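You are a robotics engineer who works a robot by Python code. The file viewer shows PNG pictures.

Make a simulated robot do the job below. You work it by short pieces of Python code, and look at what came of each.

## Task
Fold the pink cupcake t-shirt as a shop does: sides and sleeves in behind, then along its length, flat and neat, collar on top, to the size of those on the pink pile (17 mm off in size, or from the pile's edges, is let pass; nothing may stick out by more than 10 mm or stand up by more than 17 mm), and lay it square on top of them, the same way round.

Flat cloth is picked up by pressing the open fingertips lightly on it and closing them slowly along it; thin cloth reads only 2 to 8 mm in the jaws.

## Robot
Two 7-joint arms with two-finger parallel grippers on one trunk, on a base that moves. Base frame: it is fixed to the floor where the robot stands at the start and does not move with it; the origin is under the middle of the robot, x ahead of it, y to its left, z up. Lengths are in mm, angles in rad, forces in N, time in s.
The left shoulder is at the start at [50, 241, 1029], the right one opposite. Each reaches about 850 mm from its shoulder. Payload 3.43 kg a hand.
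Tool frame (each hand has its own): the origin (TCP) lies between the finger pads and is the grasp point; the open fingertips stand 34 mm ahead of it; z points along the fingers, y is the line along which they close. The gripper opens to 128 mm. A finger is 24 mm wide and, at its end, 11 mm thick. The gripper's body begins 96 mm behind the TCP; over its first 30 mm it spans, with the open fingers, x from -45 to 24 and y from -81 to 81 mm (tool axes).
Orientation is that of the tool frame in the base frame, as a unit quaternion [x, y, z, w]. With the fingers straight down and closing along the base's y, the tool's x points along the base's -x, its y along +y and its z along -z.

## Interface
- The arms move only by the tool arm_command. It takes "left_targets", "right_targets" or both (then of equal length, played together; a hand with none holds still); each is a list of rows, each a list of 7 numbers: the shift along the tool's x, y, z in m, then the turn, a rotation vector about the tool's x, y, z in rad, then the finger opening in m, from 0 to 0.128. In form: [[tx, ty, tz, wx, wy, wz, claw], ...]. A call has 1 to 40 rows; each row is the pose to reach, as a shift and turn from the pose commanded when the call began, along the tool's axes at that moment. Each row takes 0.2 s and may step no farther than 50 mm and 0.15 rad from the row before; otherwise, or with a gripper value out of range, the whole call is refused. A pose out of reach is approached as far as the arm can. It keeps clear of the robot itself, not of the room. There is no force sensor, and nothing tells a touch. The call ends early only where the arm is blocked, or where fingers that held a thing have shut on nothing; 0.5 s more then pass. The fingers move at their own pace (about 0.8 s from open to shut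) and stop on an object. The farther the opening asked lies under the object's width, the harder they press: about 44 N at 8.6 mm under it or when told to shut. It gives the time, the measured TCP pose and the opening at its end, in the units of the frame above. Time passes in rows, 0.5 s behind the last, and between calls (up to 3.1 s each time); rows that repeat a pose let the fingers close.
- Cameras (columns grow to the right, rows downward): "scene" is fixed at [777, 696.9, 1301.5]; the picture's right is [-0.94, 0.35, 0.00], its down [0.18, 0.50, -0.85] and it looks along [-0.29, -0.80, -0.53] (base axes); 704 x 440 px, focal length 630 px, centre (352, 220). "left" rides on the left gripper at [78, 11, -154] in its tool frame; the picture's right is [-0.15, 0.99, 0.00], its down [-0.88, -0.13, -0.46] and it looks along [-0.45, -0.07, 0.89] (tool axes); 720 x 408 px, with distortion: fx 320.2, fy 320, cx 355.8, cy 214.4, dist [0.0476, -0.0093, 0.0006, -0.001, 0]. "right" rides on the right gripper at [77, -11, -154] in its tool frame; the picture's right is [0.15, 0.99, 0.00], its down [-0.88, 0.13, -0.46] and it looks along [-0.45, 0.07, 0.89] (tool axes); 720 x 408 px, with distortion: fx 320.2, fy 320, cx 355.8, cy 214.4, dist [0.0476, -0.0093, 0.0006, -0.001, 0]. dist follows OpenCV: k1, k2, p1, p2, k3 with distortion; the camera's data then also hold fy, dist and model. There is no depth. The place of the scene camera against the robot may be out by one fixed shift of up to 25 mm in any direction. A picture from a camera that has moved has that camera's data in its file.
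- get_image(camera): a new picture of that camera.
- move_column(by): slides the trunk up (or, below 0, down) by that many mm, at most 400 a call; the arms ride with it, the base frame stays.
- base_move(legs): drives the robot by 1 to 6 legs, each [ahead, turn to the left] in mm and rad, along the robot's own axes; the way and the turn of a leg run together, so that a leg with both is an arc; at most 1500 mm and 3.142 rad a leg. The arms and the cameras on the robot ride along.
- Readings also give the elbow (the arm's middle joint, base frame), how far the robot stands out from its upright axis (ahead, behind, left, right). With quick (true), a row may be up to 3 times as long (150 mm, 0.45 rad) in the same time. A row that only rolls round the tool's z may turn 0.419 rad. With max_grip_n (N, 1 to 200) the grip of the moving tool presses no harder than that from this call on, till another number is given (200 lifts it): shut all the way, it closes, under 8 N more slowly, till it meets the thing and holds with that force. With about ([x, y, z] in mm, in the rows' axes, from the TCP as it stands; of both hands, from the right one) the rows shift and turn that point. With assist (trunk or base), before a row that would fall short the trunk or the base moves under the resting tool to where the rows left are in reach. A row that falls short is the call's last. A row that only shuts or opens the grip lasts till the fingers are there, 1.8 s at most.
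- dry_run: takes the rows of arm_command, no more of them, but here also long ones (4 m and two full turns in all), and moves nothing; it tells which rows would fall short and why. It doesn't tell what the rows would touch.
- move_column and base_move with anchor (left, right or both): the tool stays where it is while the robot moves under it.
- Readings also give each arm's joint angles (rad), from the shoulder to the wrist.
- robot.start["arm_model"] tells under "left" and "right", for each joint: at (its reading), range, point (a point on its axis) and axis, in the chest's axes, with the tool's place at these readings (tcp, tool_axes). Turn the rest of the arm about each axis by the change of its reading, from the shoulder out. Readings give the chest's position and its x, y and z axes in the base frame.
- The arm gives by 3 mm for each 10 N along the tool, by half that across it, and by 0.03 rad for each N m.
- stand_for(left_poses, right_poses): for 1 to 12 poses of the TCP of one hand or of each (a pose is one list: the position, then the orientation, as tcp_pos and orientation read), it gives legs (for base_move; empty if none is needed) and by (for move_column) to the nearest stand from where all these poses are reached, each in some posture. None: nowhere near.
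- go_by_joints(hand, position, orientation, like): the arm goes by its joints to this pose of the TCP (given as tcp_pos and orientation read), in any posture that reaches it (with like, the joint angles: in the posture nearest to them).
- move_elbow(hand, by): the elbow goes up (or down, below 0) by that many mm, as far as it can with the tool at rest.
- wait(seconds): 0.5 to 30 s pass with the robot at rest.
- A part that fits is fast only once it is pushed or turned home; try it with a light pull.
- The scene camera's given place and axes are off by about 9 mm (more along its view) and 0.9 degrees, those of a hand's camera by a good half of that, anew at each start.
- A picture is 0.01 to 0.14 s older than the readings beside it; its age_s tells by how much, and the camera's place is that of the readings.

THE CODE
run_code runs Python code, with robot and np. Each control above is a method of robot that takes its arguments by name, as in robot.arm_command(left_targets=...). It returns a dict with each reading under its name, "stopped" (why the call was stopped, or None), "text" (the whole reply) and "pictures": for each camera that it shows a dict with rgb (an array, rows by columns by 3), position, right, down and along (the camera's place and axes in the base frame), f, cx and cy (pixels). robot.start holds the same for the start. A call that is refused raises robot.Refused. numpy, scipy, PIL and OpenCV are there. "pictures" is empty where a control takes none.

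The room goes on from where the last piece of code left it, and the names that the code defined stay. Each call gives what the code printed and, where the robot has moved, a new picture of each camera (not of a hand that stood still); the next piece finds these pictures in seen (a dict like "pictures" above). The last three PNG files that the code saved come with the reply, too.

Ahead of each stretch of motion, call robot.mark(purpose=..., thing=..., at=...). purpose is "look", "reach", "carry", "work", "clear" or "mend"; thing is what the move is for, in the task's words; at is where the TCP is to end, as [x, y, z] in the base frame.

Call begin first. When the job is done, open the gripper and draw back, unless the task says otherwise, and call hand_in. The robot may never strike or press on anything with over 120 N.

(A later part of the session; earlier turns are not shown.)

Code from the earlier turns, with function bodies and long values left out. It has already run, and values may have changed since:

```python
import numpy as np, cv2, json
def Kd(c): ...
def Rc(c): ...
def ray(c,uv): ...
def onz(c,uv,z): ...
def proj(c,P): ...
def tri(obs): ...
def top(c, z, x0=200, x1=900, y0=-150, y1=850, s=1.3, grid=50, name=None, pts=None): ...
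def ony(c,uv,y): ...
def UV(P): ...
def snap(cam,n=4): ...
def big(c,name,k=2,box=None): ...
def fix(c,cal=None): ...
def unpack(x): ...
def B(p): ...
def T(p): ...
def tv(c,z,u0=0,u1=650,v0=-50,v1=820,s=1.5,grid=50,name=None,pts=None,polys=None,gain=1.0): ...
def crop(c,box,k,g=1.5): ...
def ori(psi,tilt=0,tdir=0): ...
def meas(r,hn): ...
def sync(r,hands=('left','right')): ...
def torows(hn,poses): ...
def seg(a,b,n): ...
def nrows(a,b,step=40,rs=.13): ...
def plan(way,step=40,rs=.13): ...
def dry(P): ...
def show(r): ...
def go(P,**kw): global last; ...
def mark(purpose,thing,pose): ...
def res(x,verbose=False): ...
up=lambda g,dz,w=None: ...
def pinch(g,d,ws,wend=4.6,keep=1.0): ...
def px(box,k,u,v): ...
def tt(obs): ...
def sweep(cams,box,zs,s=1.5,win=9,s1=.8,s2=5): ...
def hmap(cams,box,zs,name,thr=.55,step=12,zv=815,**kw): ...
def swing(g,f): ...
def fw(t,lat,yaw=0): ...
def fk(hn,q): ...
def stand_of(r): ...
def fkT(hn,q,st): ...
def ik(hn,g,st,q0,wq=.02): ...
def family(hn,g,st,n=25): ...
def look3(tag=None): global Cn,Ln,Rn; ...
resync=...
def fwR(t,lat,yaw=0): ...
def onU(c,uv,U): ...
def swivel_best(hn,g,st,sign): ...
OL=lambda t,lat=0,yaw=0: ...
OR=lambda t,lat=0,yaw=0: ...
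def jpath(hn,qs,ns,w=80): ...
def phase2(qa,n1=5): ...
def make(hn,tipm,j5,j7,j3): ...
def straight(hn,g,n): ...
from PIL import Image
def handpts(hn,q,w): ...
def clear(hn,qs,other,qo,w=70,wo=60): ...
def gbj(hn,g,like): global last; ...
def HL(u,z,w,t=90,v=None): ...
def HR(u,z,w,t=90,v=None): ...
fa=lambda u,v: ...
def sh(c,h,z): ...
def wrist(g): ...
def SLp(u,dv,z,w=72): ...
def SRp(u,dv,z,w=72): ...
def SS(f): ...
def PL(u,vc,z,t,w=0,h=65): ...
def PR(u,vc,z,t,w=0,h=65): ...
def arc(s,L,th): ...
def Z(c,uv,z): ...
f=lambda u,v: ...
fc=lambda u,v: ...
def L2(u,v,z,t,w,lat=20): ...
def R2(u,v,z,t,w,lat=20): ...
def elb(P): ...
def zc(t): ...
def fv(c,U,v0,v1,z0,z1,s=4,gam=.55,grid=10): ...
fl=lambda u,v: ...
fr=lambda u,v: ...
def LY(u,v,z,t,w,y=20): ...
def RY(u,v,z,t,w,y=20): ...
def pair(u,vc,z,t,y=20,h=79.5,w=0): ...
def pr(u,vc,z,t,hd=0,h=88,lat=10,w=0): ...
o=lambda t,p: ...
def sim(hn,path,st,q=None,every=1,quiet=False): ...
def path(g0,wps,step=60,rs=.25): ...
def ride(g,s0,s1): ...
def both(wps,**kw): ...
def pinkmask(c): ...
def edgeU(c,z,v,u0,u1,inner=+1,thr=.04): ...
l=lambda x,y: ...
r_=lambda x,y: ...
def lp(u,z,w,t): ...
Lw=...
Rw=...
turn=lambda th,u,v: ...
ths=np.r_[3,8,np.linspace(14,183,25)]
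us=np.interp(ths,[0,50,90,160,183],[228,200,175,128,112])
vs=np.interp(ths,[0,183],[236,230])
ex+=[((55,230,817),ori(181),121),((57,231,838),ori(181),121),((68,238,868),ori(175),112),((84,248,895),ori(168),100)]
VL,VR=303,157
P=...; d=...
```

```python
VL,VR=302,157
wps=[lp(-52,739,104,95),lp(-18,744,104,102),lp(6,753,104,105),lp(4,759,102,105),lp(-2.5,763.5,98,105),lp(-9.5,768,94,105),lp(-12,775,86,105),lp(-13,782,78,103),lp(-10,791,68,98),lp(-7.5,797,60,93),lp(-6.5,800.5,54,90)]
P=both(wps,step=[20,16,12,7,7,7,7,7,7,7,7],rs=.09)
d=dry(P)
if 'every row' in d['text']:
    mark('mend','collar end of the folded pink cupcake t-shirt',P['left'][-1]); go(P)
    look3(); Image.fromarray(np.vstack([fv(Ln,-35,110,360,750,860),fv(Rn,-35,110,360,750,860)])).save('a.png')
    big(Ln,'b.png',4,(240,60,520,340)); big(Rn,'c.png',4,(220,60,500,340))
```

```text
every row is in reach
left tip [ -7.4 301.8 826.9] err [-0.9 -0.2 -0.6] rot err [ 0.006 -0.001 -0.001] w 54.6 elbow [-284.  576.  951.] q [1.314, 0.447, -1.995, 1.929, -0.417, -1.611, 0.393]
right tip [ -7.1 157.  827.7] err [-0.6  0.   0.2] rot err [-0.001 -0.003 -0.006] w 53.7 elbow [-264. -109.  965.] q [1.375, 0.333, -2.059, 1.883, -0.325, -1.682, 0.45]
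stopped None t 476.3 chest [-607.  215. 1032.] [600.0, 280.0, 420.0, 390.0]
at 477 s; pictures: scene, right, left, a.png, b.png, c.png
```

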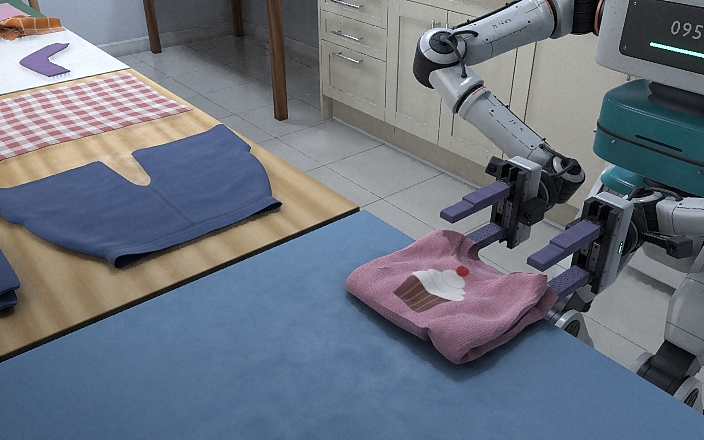

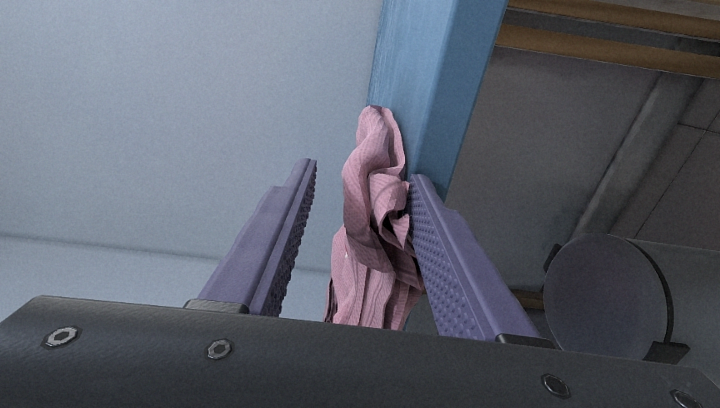

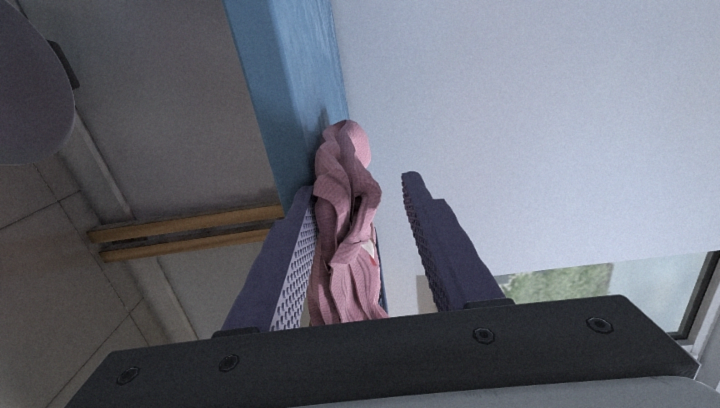

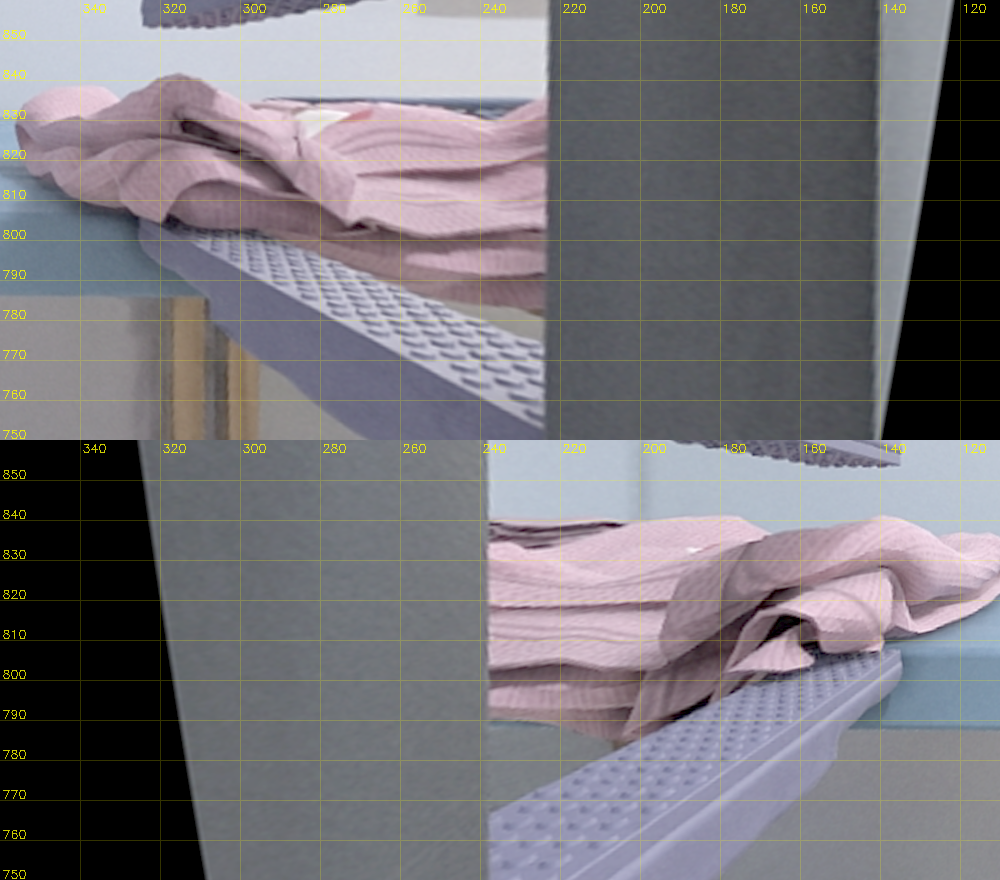

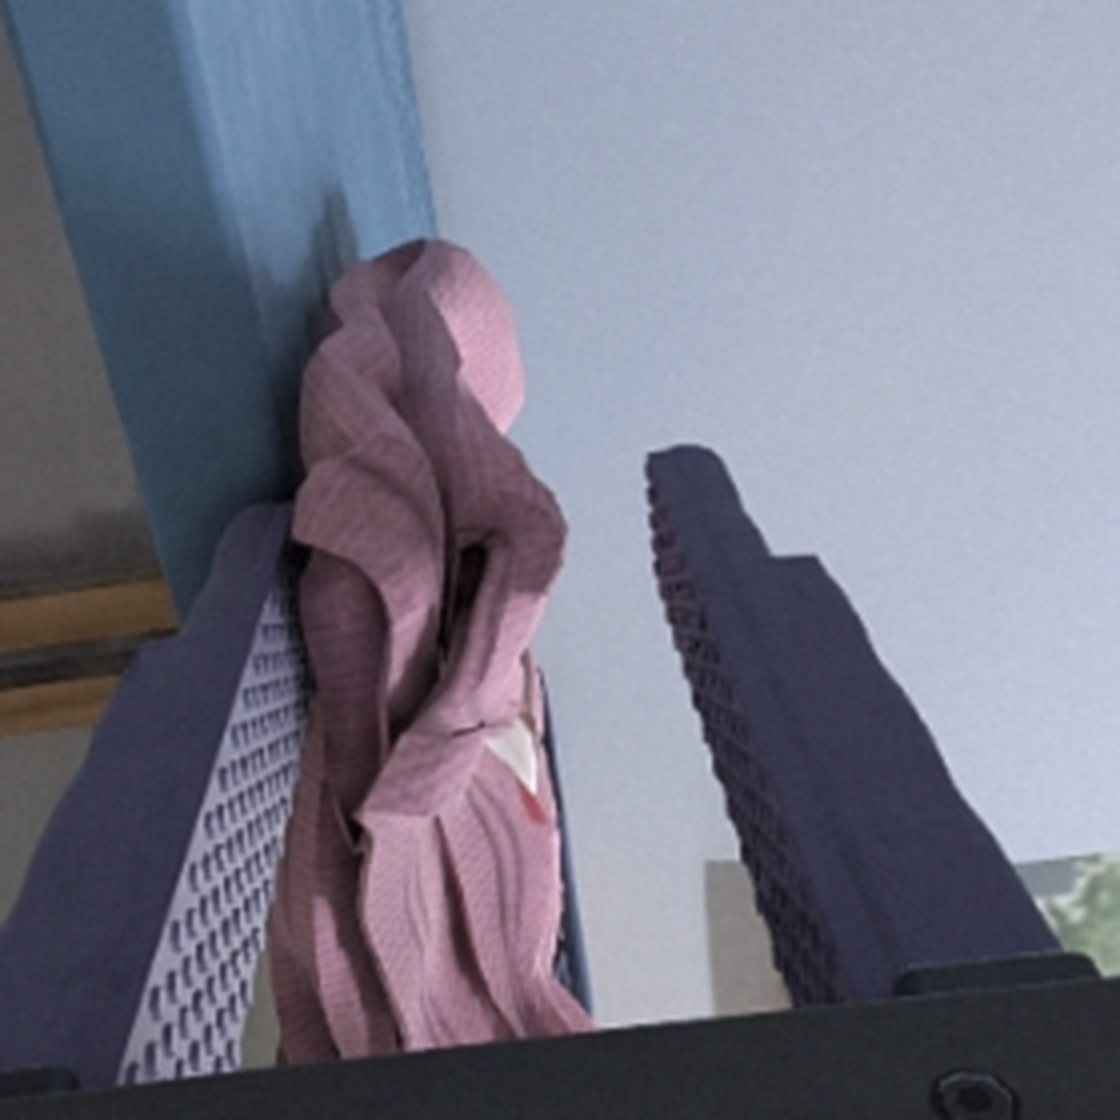

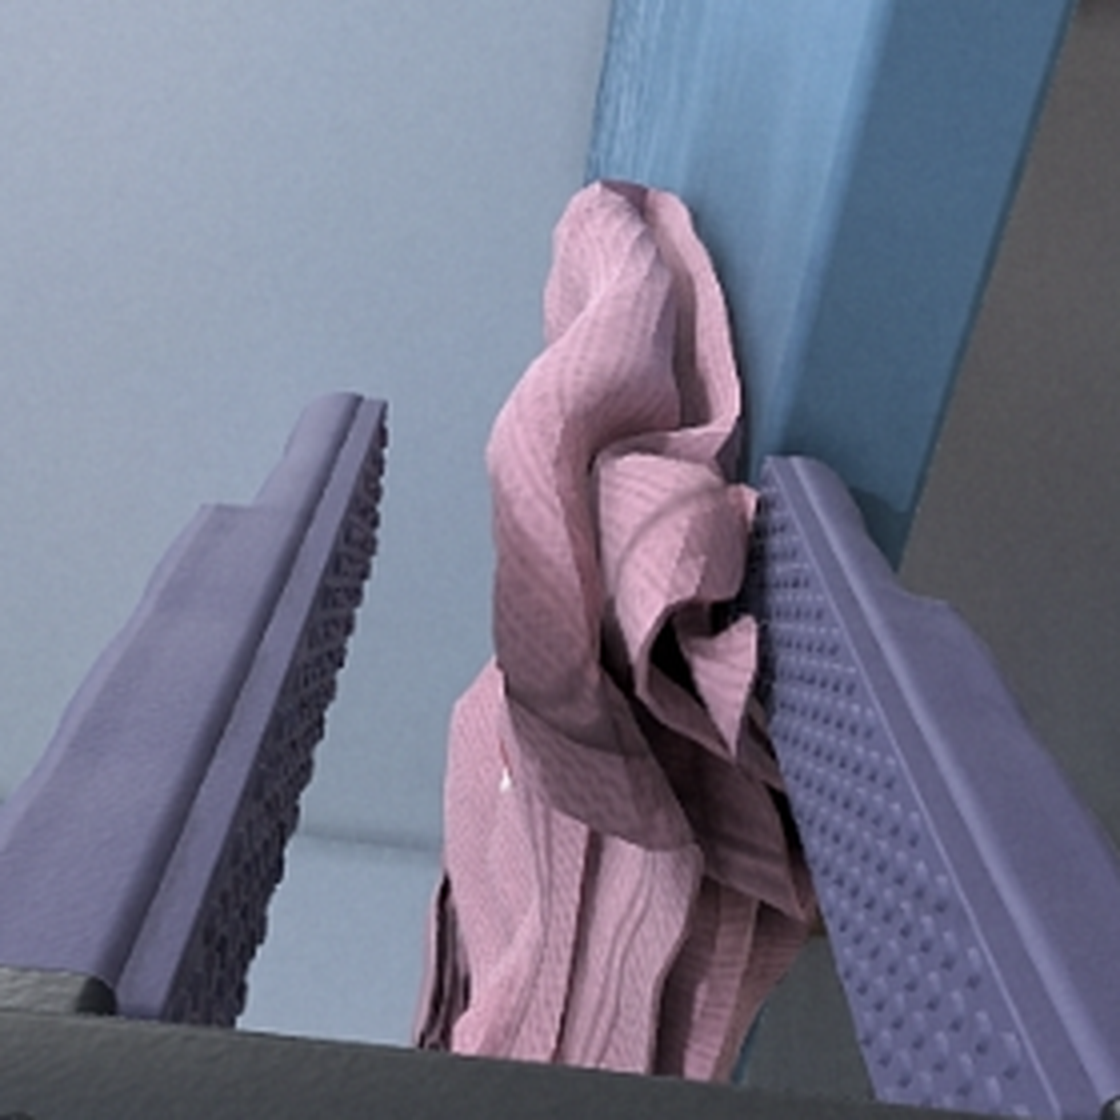

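```python
P=both([lp(-20,799,54,90),lp(-6.5,800,54,90)],step=[5,7],rs=.09)
d=dry(P)
if 'every row' in d['text']:
    mark('mend','hem of the folded pink cupcake t-shirt',P['left'][-1]); go(P)
    look3()
    big(Ln,'b.png',4,(240,60,520,340)); big(Rn,'c.png',4,(220,60,500,340))
```

```text
every row is in reach
left tip [ -7.  301.9 827.3] err [-0.5 -0.1  0.3] rot err [ 0.005 -0.002  0.   ] w 54.6 elbow [-285.  576.  949.] q [1.307, 0.449, -1.988, 1.927, -0.424, -1.607, 0.389]
right tip [ -6.7 156.9 826.7] err [-0.2 -0.1 -0.3] rot err [-0.003 -0.004 -0.005] w 53.7 elbow [-265. -110.  962.] q [1.367, 0.335, -2.053, 1.878, -0.335, -1.681, 0.447]
stopped None t 478.0 chest [-607.  215. 1032.] [600.0, 280.0, 420.0, 390.0]
at 478 s; pictures: scene, b.png, c.png
```

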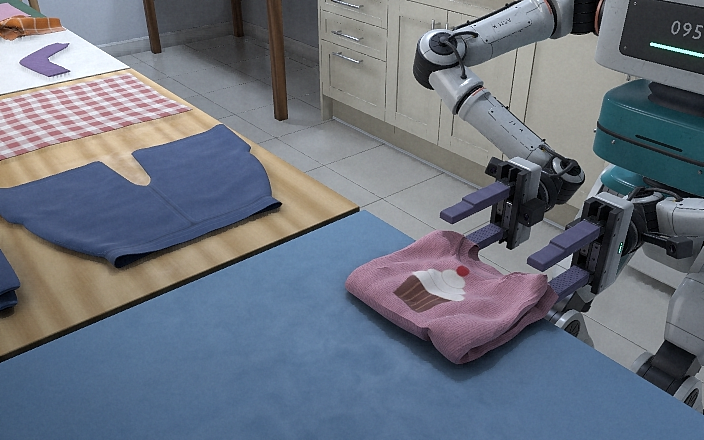

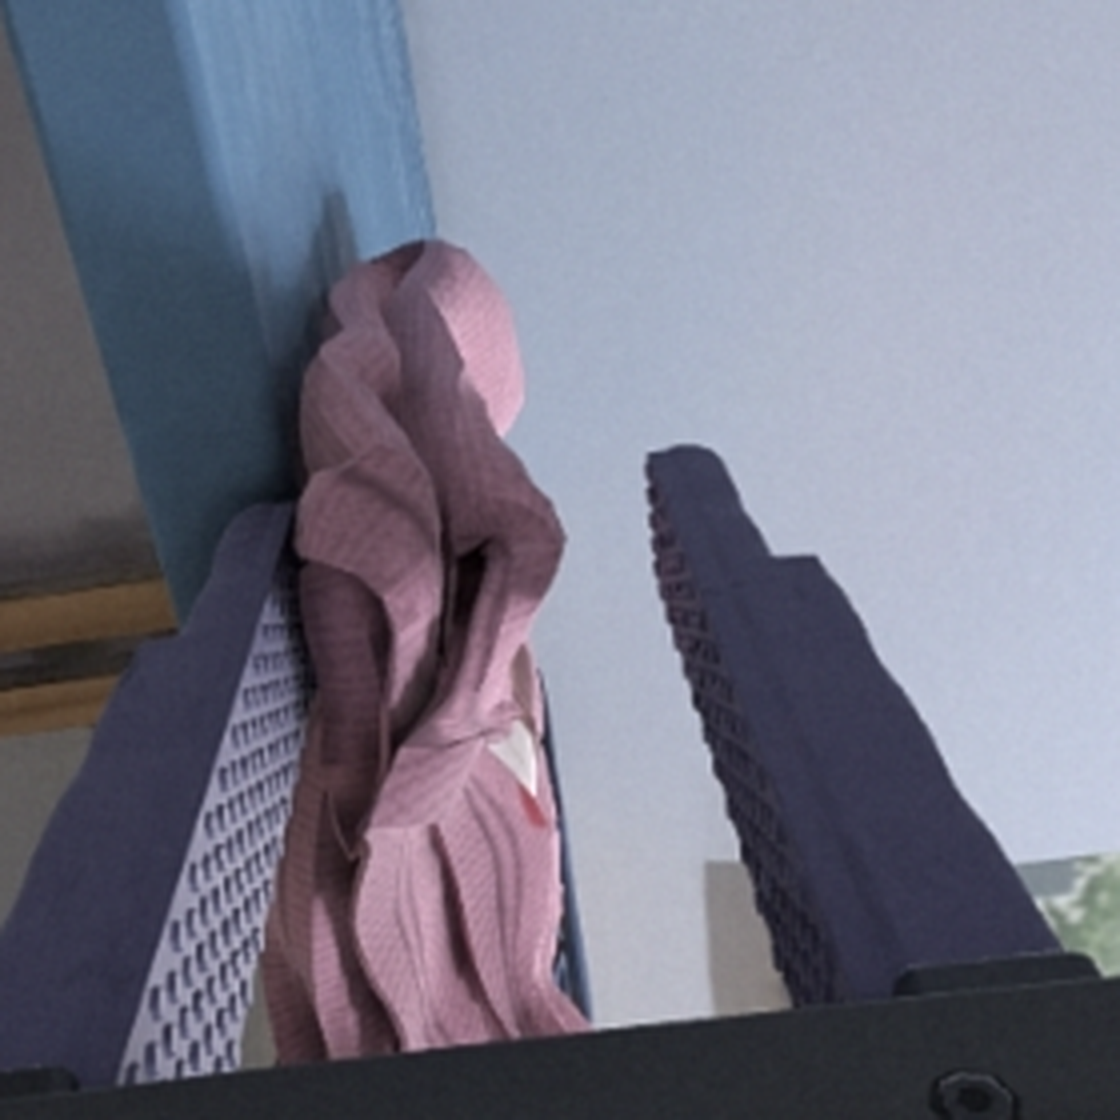

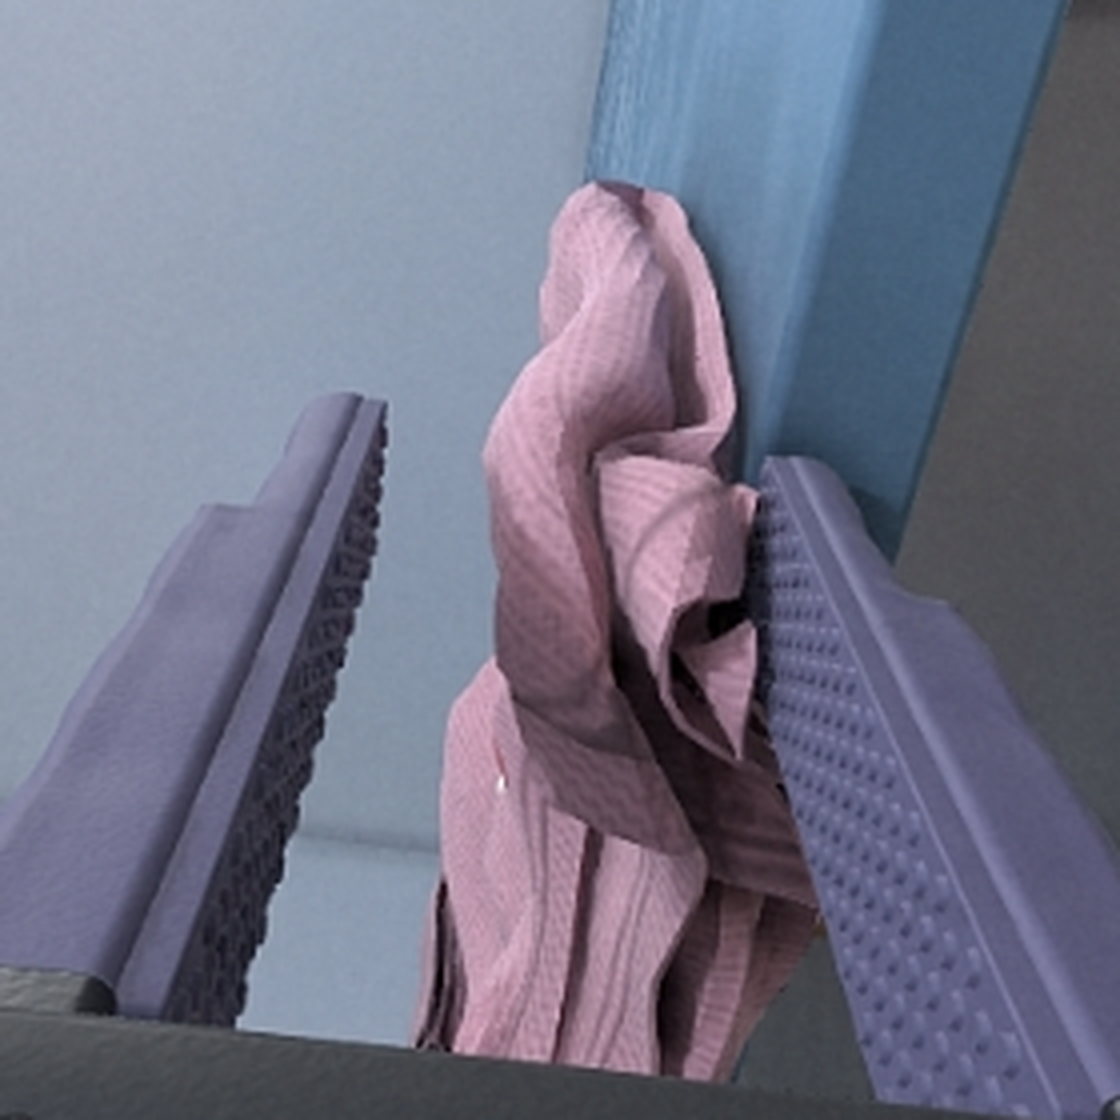

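```python
P={'left':[],'right':[]}
for u,z,w in [(-6.5,823,45),(-6.5,818.5,36),(-6.5,814.5,28),(-6.5,810.5,20),(-6.5,807.5,13),(-6.5,806,0),(-6.5,806,0),(-6.5,806,0),(-6.5,812,0),(-5.5,820,0)]:
    P['left'].append(HL(u,z,w,90,VL));P['right'].append(HR(u,z,w,90,VR))
for hn,H,v in (('left',HL,VL),('right',HR,VR)):
    P[hn]+=path(P[hn][-1],[H(u,z,w,t,v) for u,z,w,t in [(2,845,0,80),(22,880,0,64),(52,913,0,48),(78,934,0,37),(100,947,0,30)]],16,.1)
print(len(P['left']))
d=dry(P)
if 'every row' in d['text']:
    mark('mend','folded pink cupcake t-shirt',HL(280,826,0,-20,VL)); r=go(P)
    if not r['stopped'] and min(r['left_width'],r['right_width'])>5:
        r=robot.base_move(legs=[[380,0]],anchor='both'); last=r; resync(); show(r); print(stand_of(last))
    look3(); big(Cn,'a.png',3,(260,80,660,400))
```

```text
25
every row is in reach
left tip [ 99.6 301.2 947.6] err [-0.4 -0.8  0.6] rot err [-0.003 -0.007 -0.005] w 8.2 elbow [-258.  490. 1103.] q [1.794, 0.166, -1.45, 0.922, 1.293, -1.436, -0.827]
right tip [ 99.1 156.9 947.1] err [-0.9 -0.1  0.1] rot err [-0.001 -0.    -0.004] w 7.5 elbow [-253.  -35. 1105.] q [1.801, 0.099, -1.463, 0.862, 1.292, -1.447, -0.796]
stopped None t 483.6 chest [-607.  215. 1032.] [720.0, 280.0, 340.0, 320.0]
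left tip [ 96.8 300.5 947.2] err [0. 0. 0.] rot err [0. 0. 0.] w 8.2 elbow [  79.  577. 1154.] q [1.981, 0.45, -1.236, 2.398, 1.714, -1.833, 0.37]
right tip [ 96.4 155.9 946.6] err [0. 0. 0.] rot err [0. 0. 0.] w 7.5 elbow [  90. -116. 1160.] q [1.99, 0.363, -1.257, 2.347, 1.703, -1.84, 0.417]
stopped None t 492.0 chest [-231.  217. 1033.] [390.0, 280.0, 420.0, 400.0]
(array([-230.52286542,  216.89063723, 1033.4       ]), np.float64(0.2794691150987665))
at 492 s; pictures: scene, right, left, a.png
```

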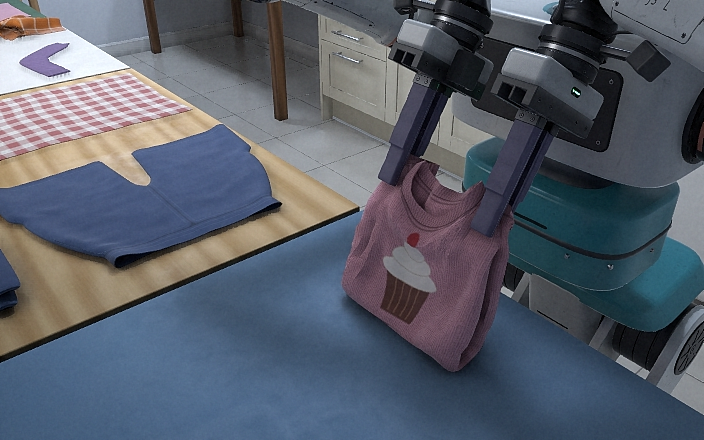

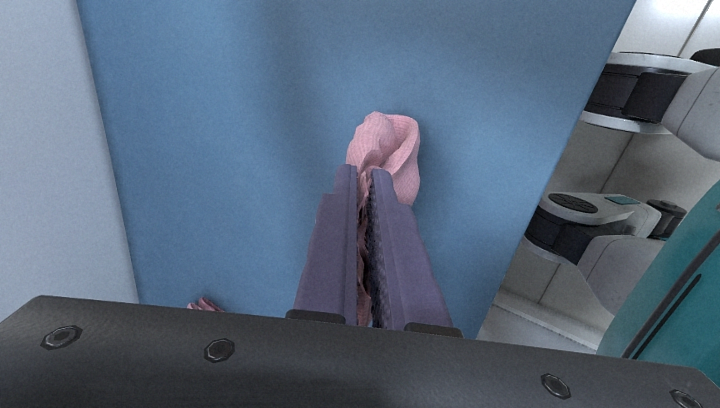

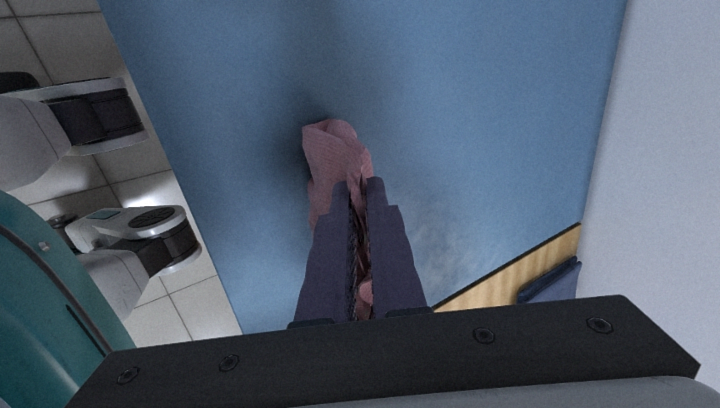

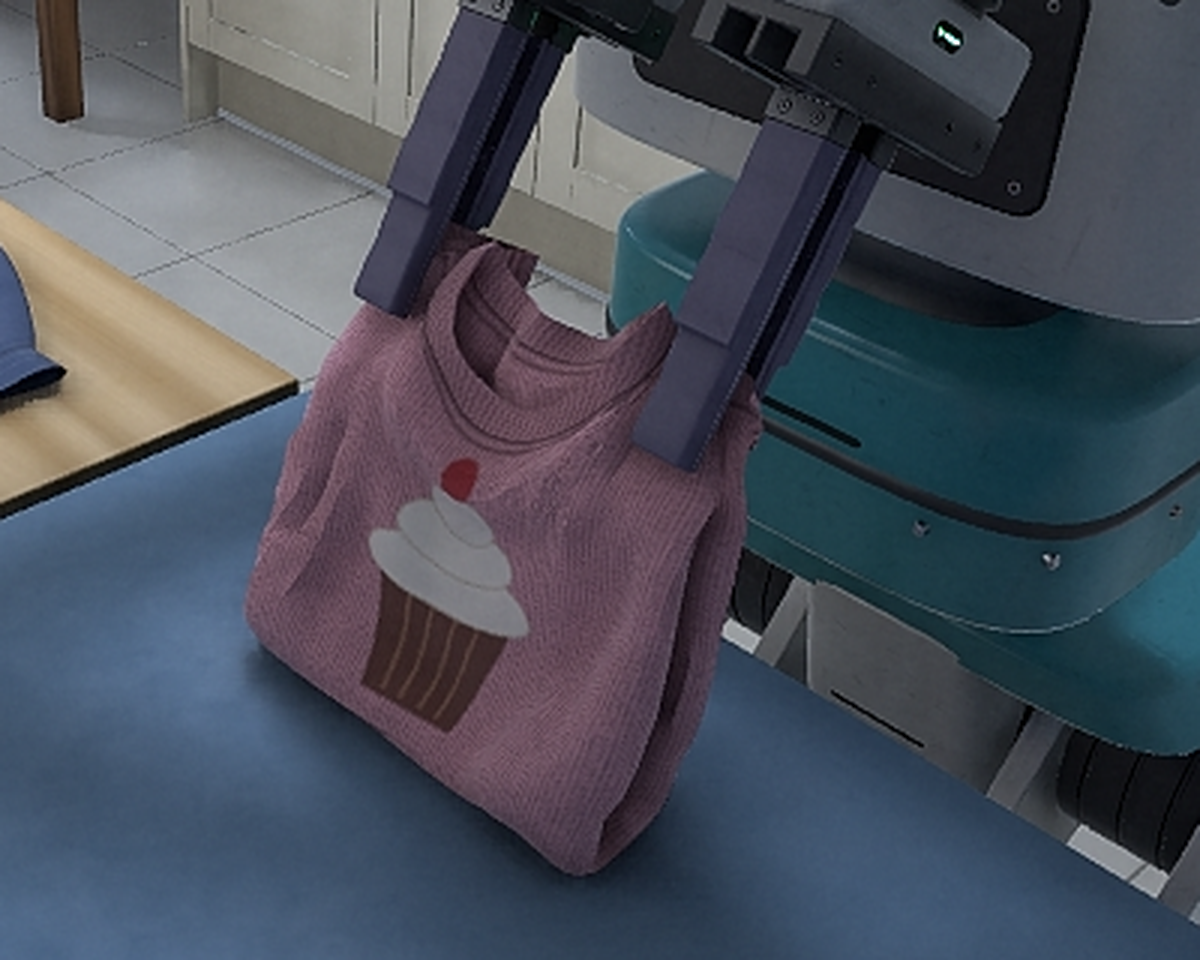

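```python
VL,VR=301,156
P=both([(98,960,0,23),(108,966,0,16),(148,958,0,5),(196,941,0,-7),(240,906,0,-16),(272,862,0,-21),(290,830,0,-21),(315,828,0,-15),(342,828,0,-8)],step=[12,12,17,17,17,17,14,10,10],rs=.09)
print(len(P['left']))
d=dry(P)
if 'every row' in d['text']:
    mark('mend','folded pink cupcake t-shirt',P['left'][-1]); r=go(P)
    look3(); big(Cn,'a.png',4,(160,230,480,440)); tv(Ln,822,130,440,100,370,s=3.2,grid=20,name='b.png'); tv(Rn,822,130,440,100,370,s=3.2,grid=20,name='c.png')
```

```text
28
every row is in reach
left tip [341.5 301.  827.5] err [-0.5 -0.  -0.5] rot err [0.    0.003 0.002] w 8.2 elbow [ 125.  461. 1085.] q [1.747, 0.066, -1.765, 0.712, 1.906, -1.702, -0.937]
right tip [342.4 156.3 829.1] err [0.4 0.3 1.1] rot err [-0.003  0.     0.005] w 7.5 elbow [ 128.   -5. 1078.] q [1.721, 0.007, -1.691, 0.644, 1.838, -1.735, -0.929]
stopped None t 498.2 chest [-230.  217. 1034.] [660.0, 280.0, 310.0, 290.0]
at 498 s; pictures: scene, right, left, a.png, b.png, c.png
```

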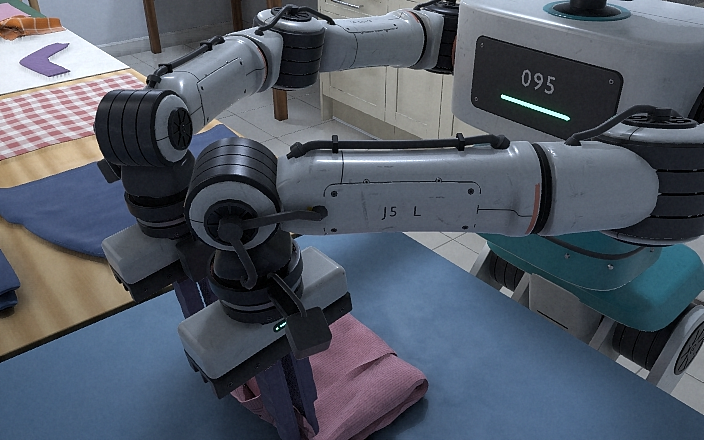

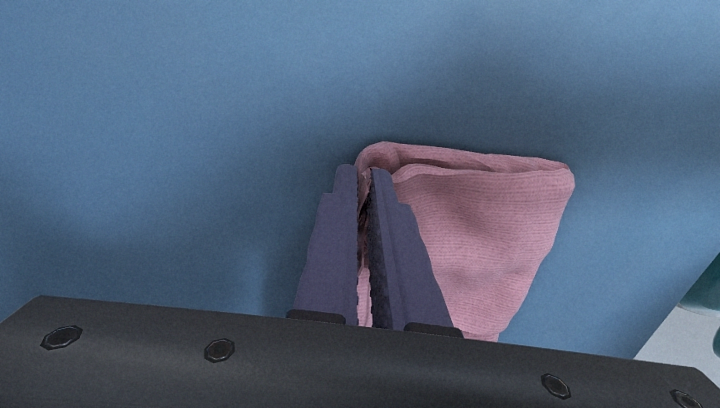

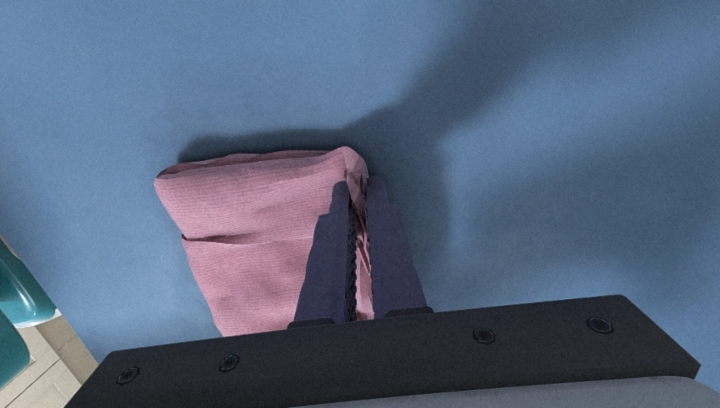

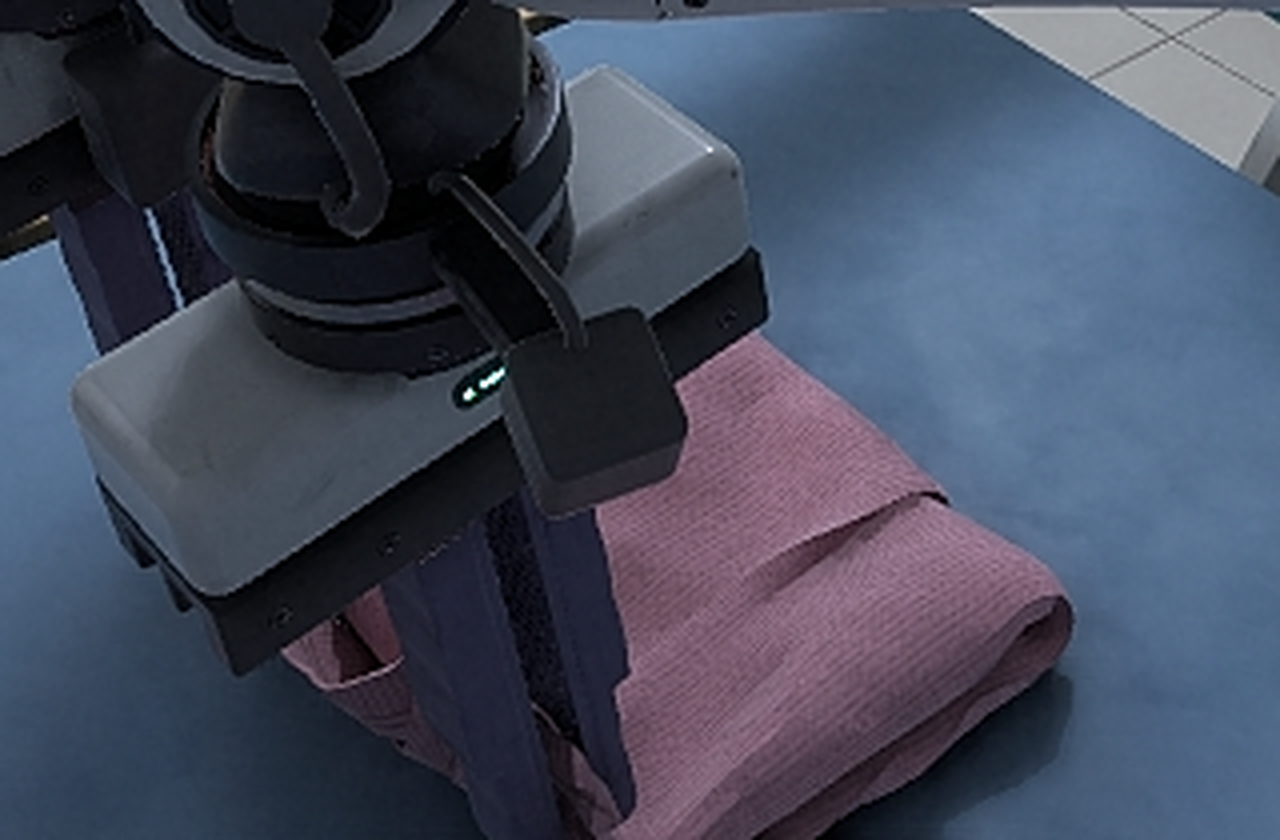

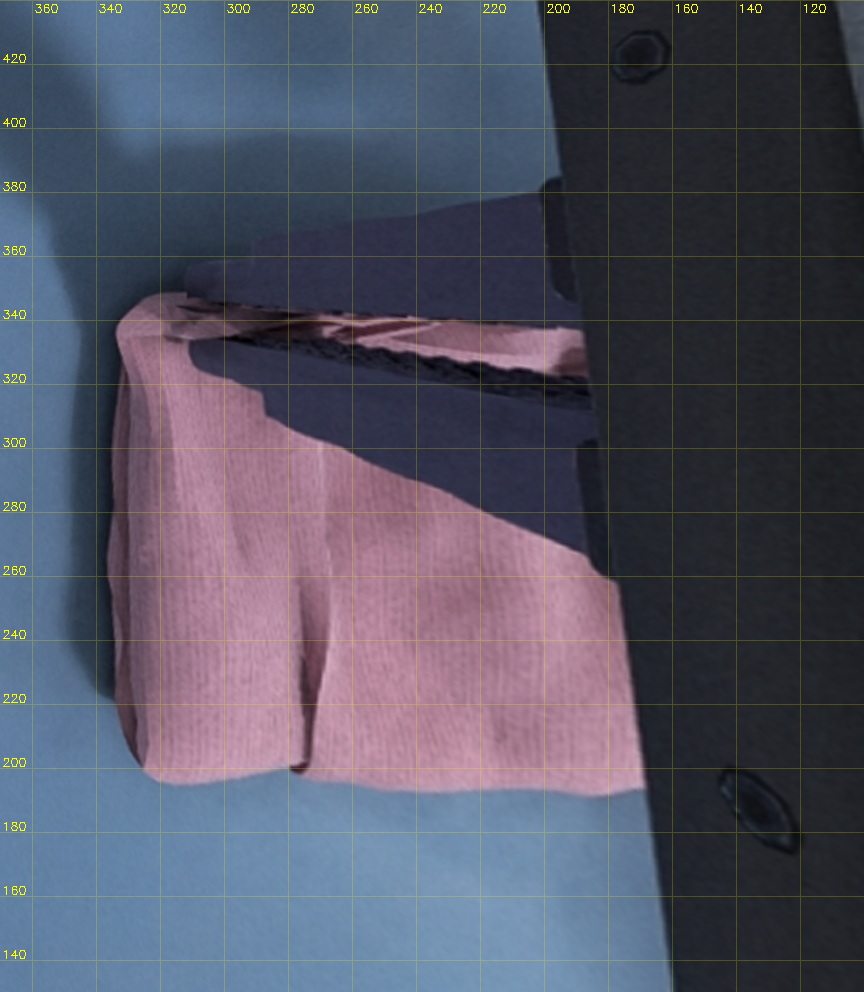

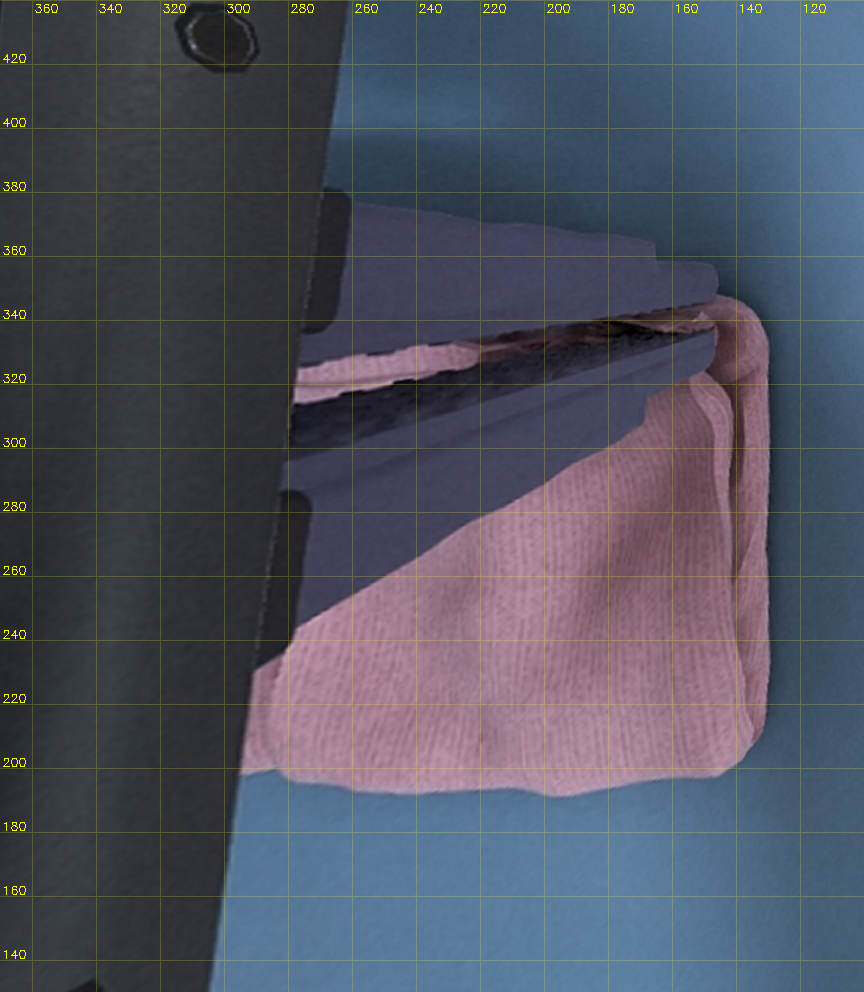

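```python
P=both([(344,828,14,-8),(350,828,26,-7),(356,828,38,-5),(362,829,50,-3),(368,830,60,-1),(373,836,64,1),(374,856,60,2),(372,880,50,2)],step=[10,10,10,10,10,10,22,30],rs=.1)
d=dry(P)
if 'every row' in d['text']:
    mark('mend','folded pink cupcake t-shirt',P['left'][-1]); r=go(P)
    look3(); hmap([Ln,Rn],(180,440,110,360),np.arange(798,860,.5),'a.png',zv=820,step=12); tv(Ln,815,170,460,100,370,s=3.2,grid=20,name='b.png'); tv(Rn,815,170,460,100,370,s=3.2,grid=20,name='c.png')
```

```text
every row is in reach
left tip [371.8 301.  879.6] err [-0.2 -0.  -0.4] rot err [ 0.002 -0.003  0.002] w 50.3 elbow [ 119.  473. 1114.] q [1.841, 0.106, -1.724, 0.799, 1.826, -1.644, -0.89]
right tip [372.3 156.6 880.6] err [0.3 0.6 0.6] rot err [-0.001 -0.002  0.002] w 50.2 elbow [ 122.  -20. 1107.] q [1.813, 0.056, -1.651, 0.745, 1.761, -1.674, -0.878]
stopped None t 500.6 chest [-230.  217. 1034.] [660.0, 280.0, 320.0, 300.0]
at 501 s; pictures: scene, right, left, a.png, b.png, c.png
```

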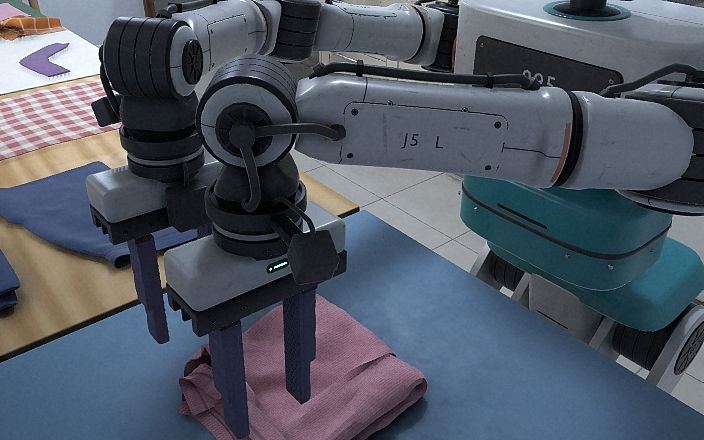

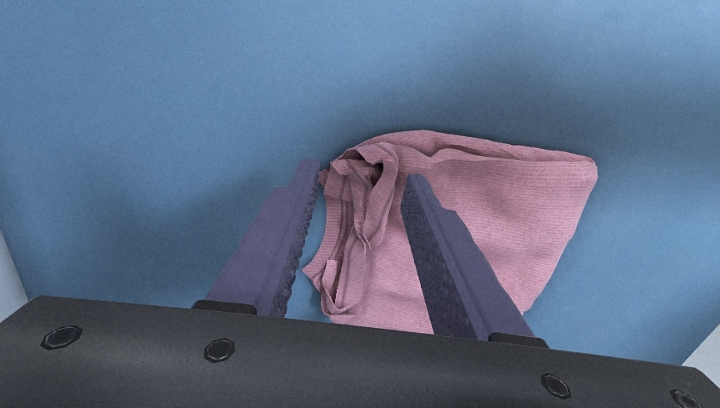

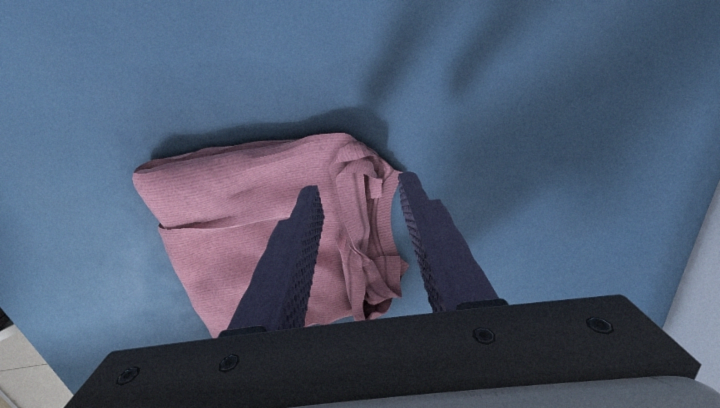

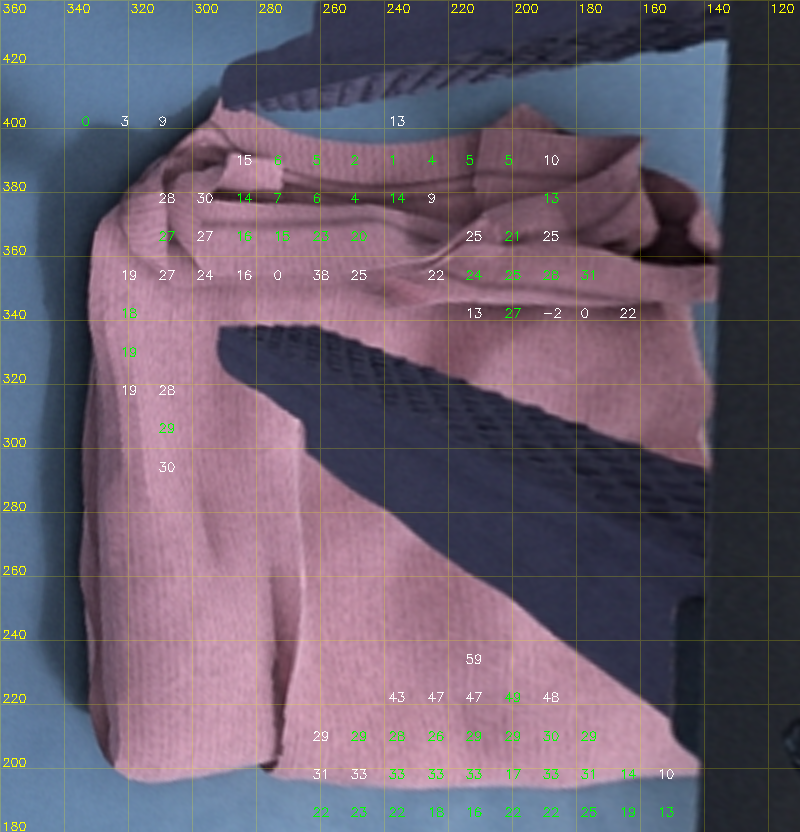

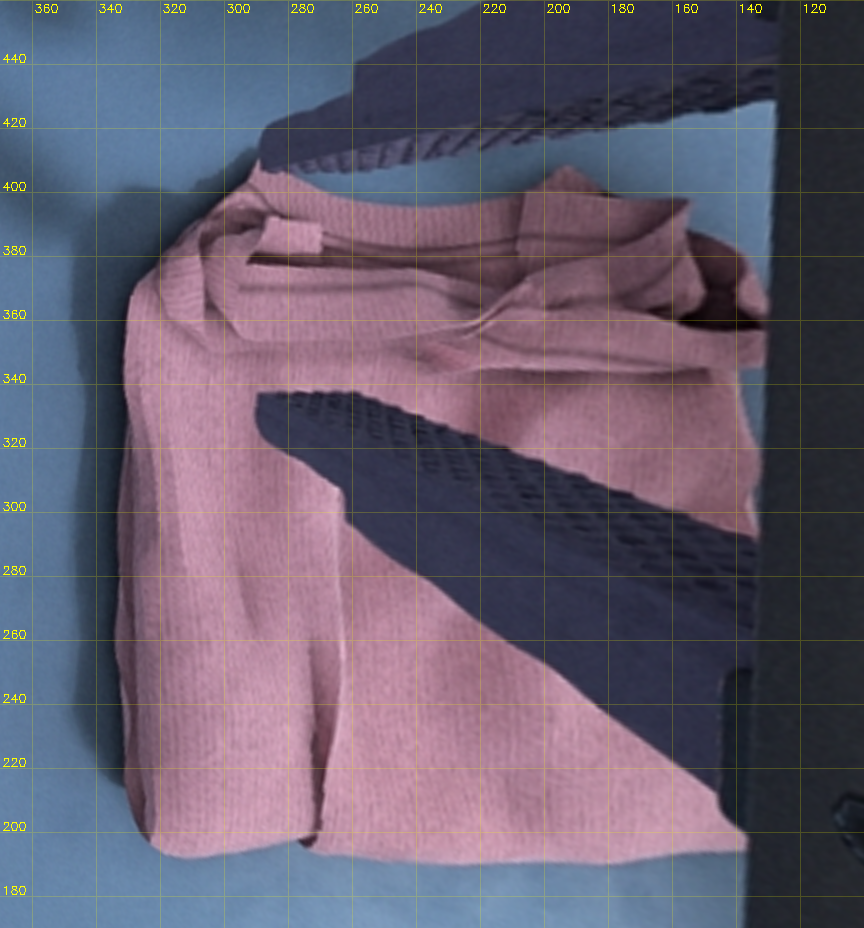

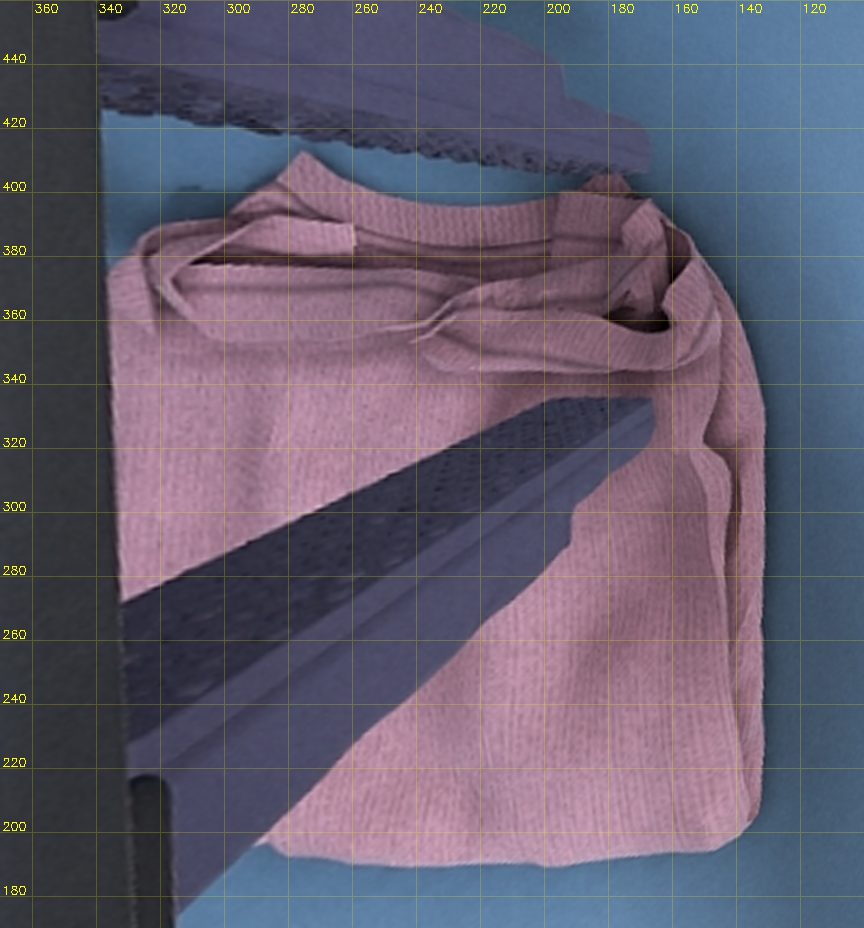

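```python
big(Ln,'a.png',6,(290,115,450,330)); big(Rn,'b.png',6,(280,115,450,335))
a=lambda x,y:(290+x/6,115+y/6); b=lambda x,y:(280+x/6,115+y/6)
hmap([Ln,Rn],(320,420,120,345),np.arange(798,860,.5),'c.png',zv=826,step=7,thr=.5)
```

```text
at 501 s; pictures: a.png, b.png, c.png
```

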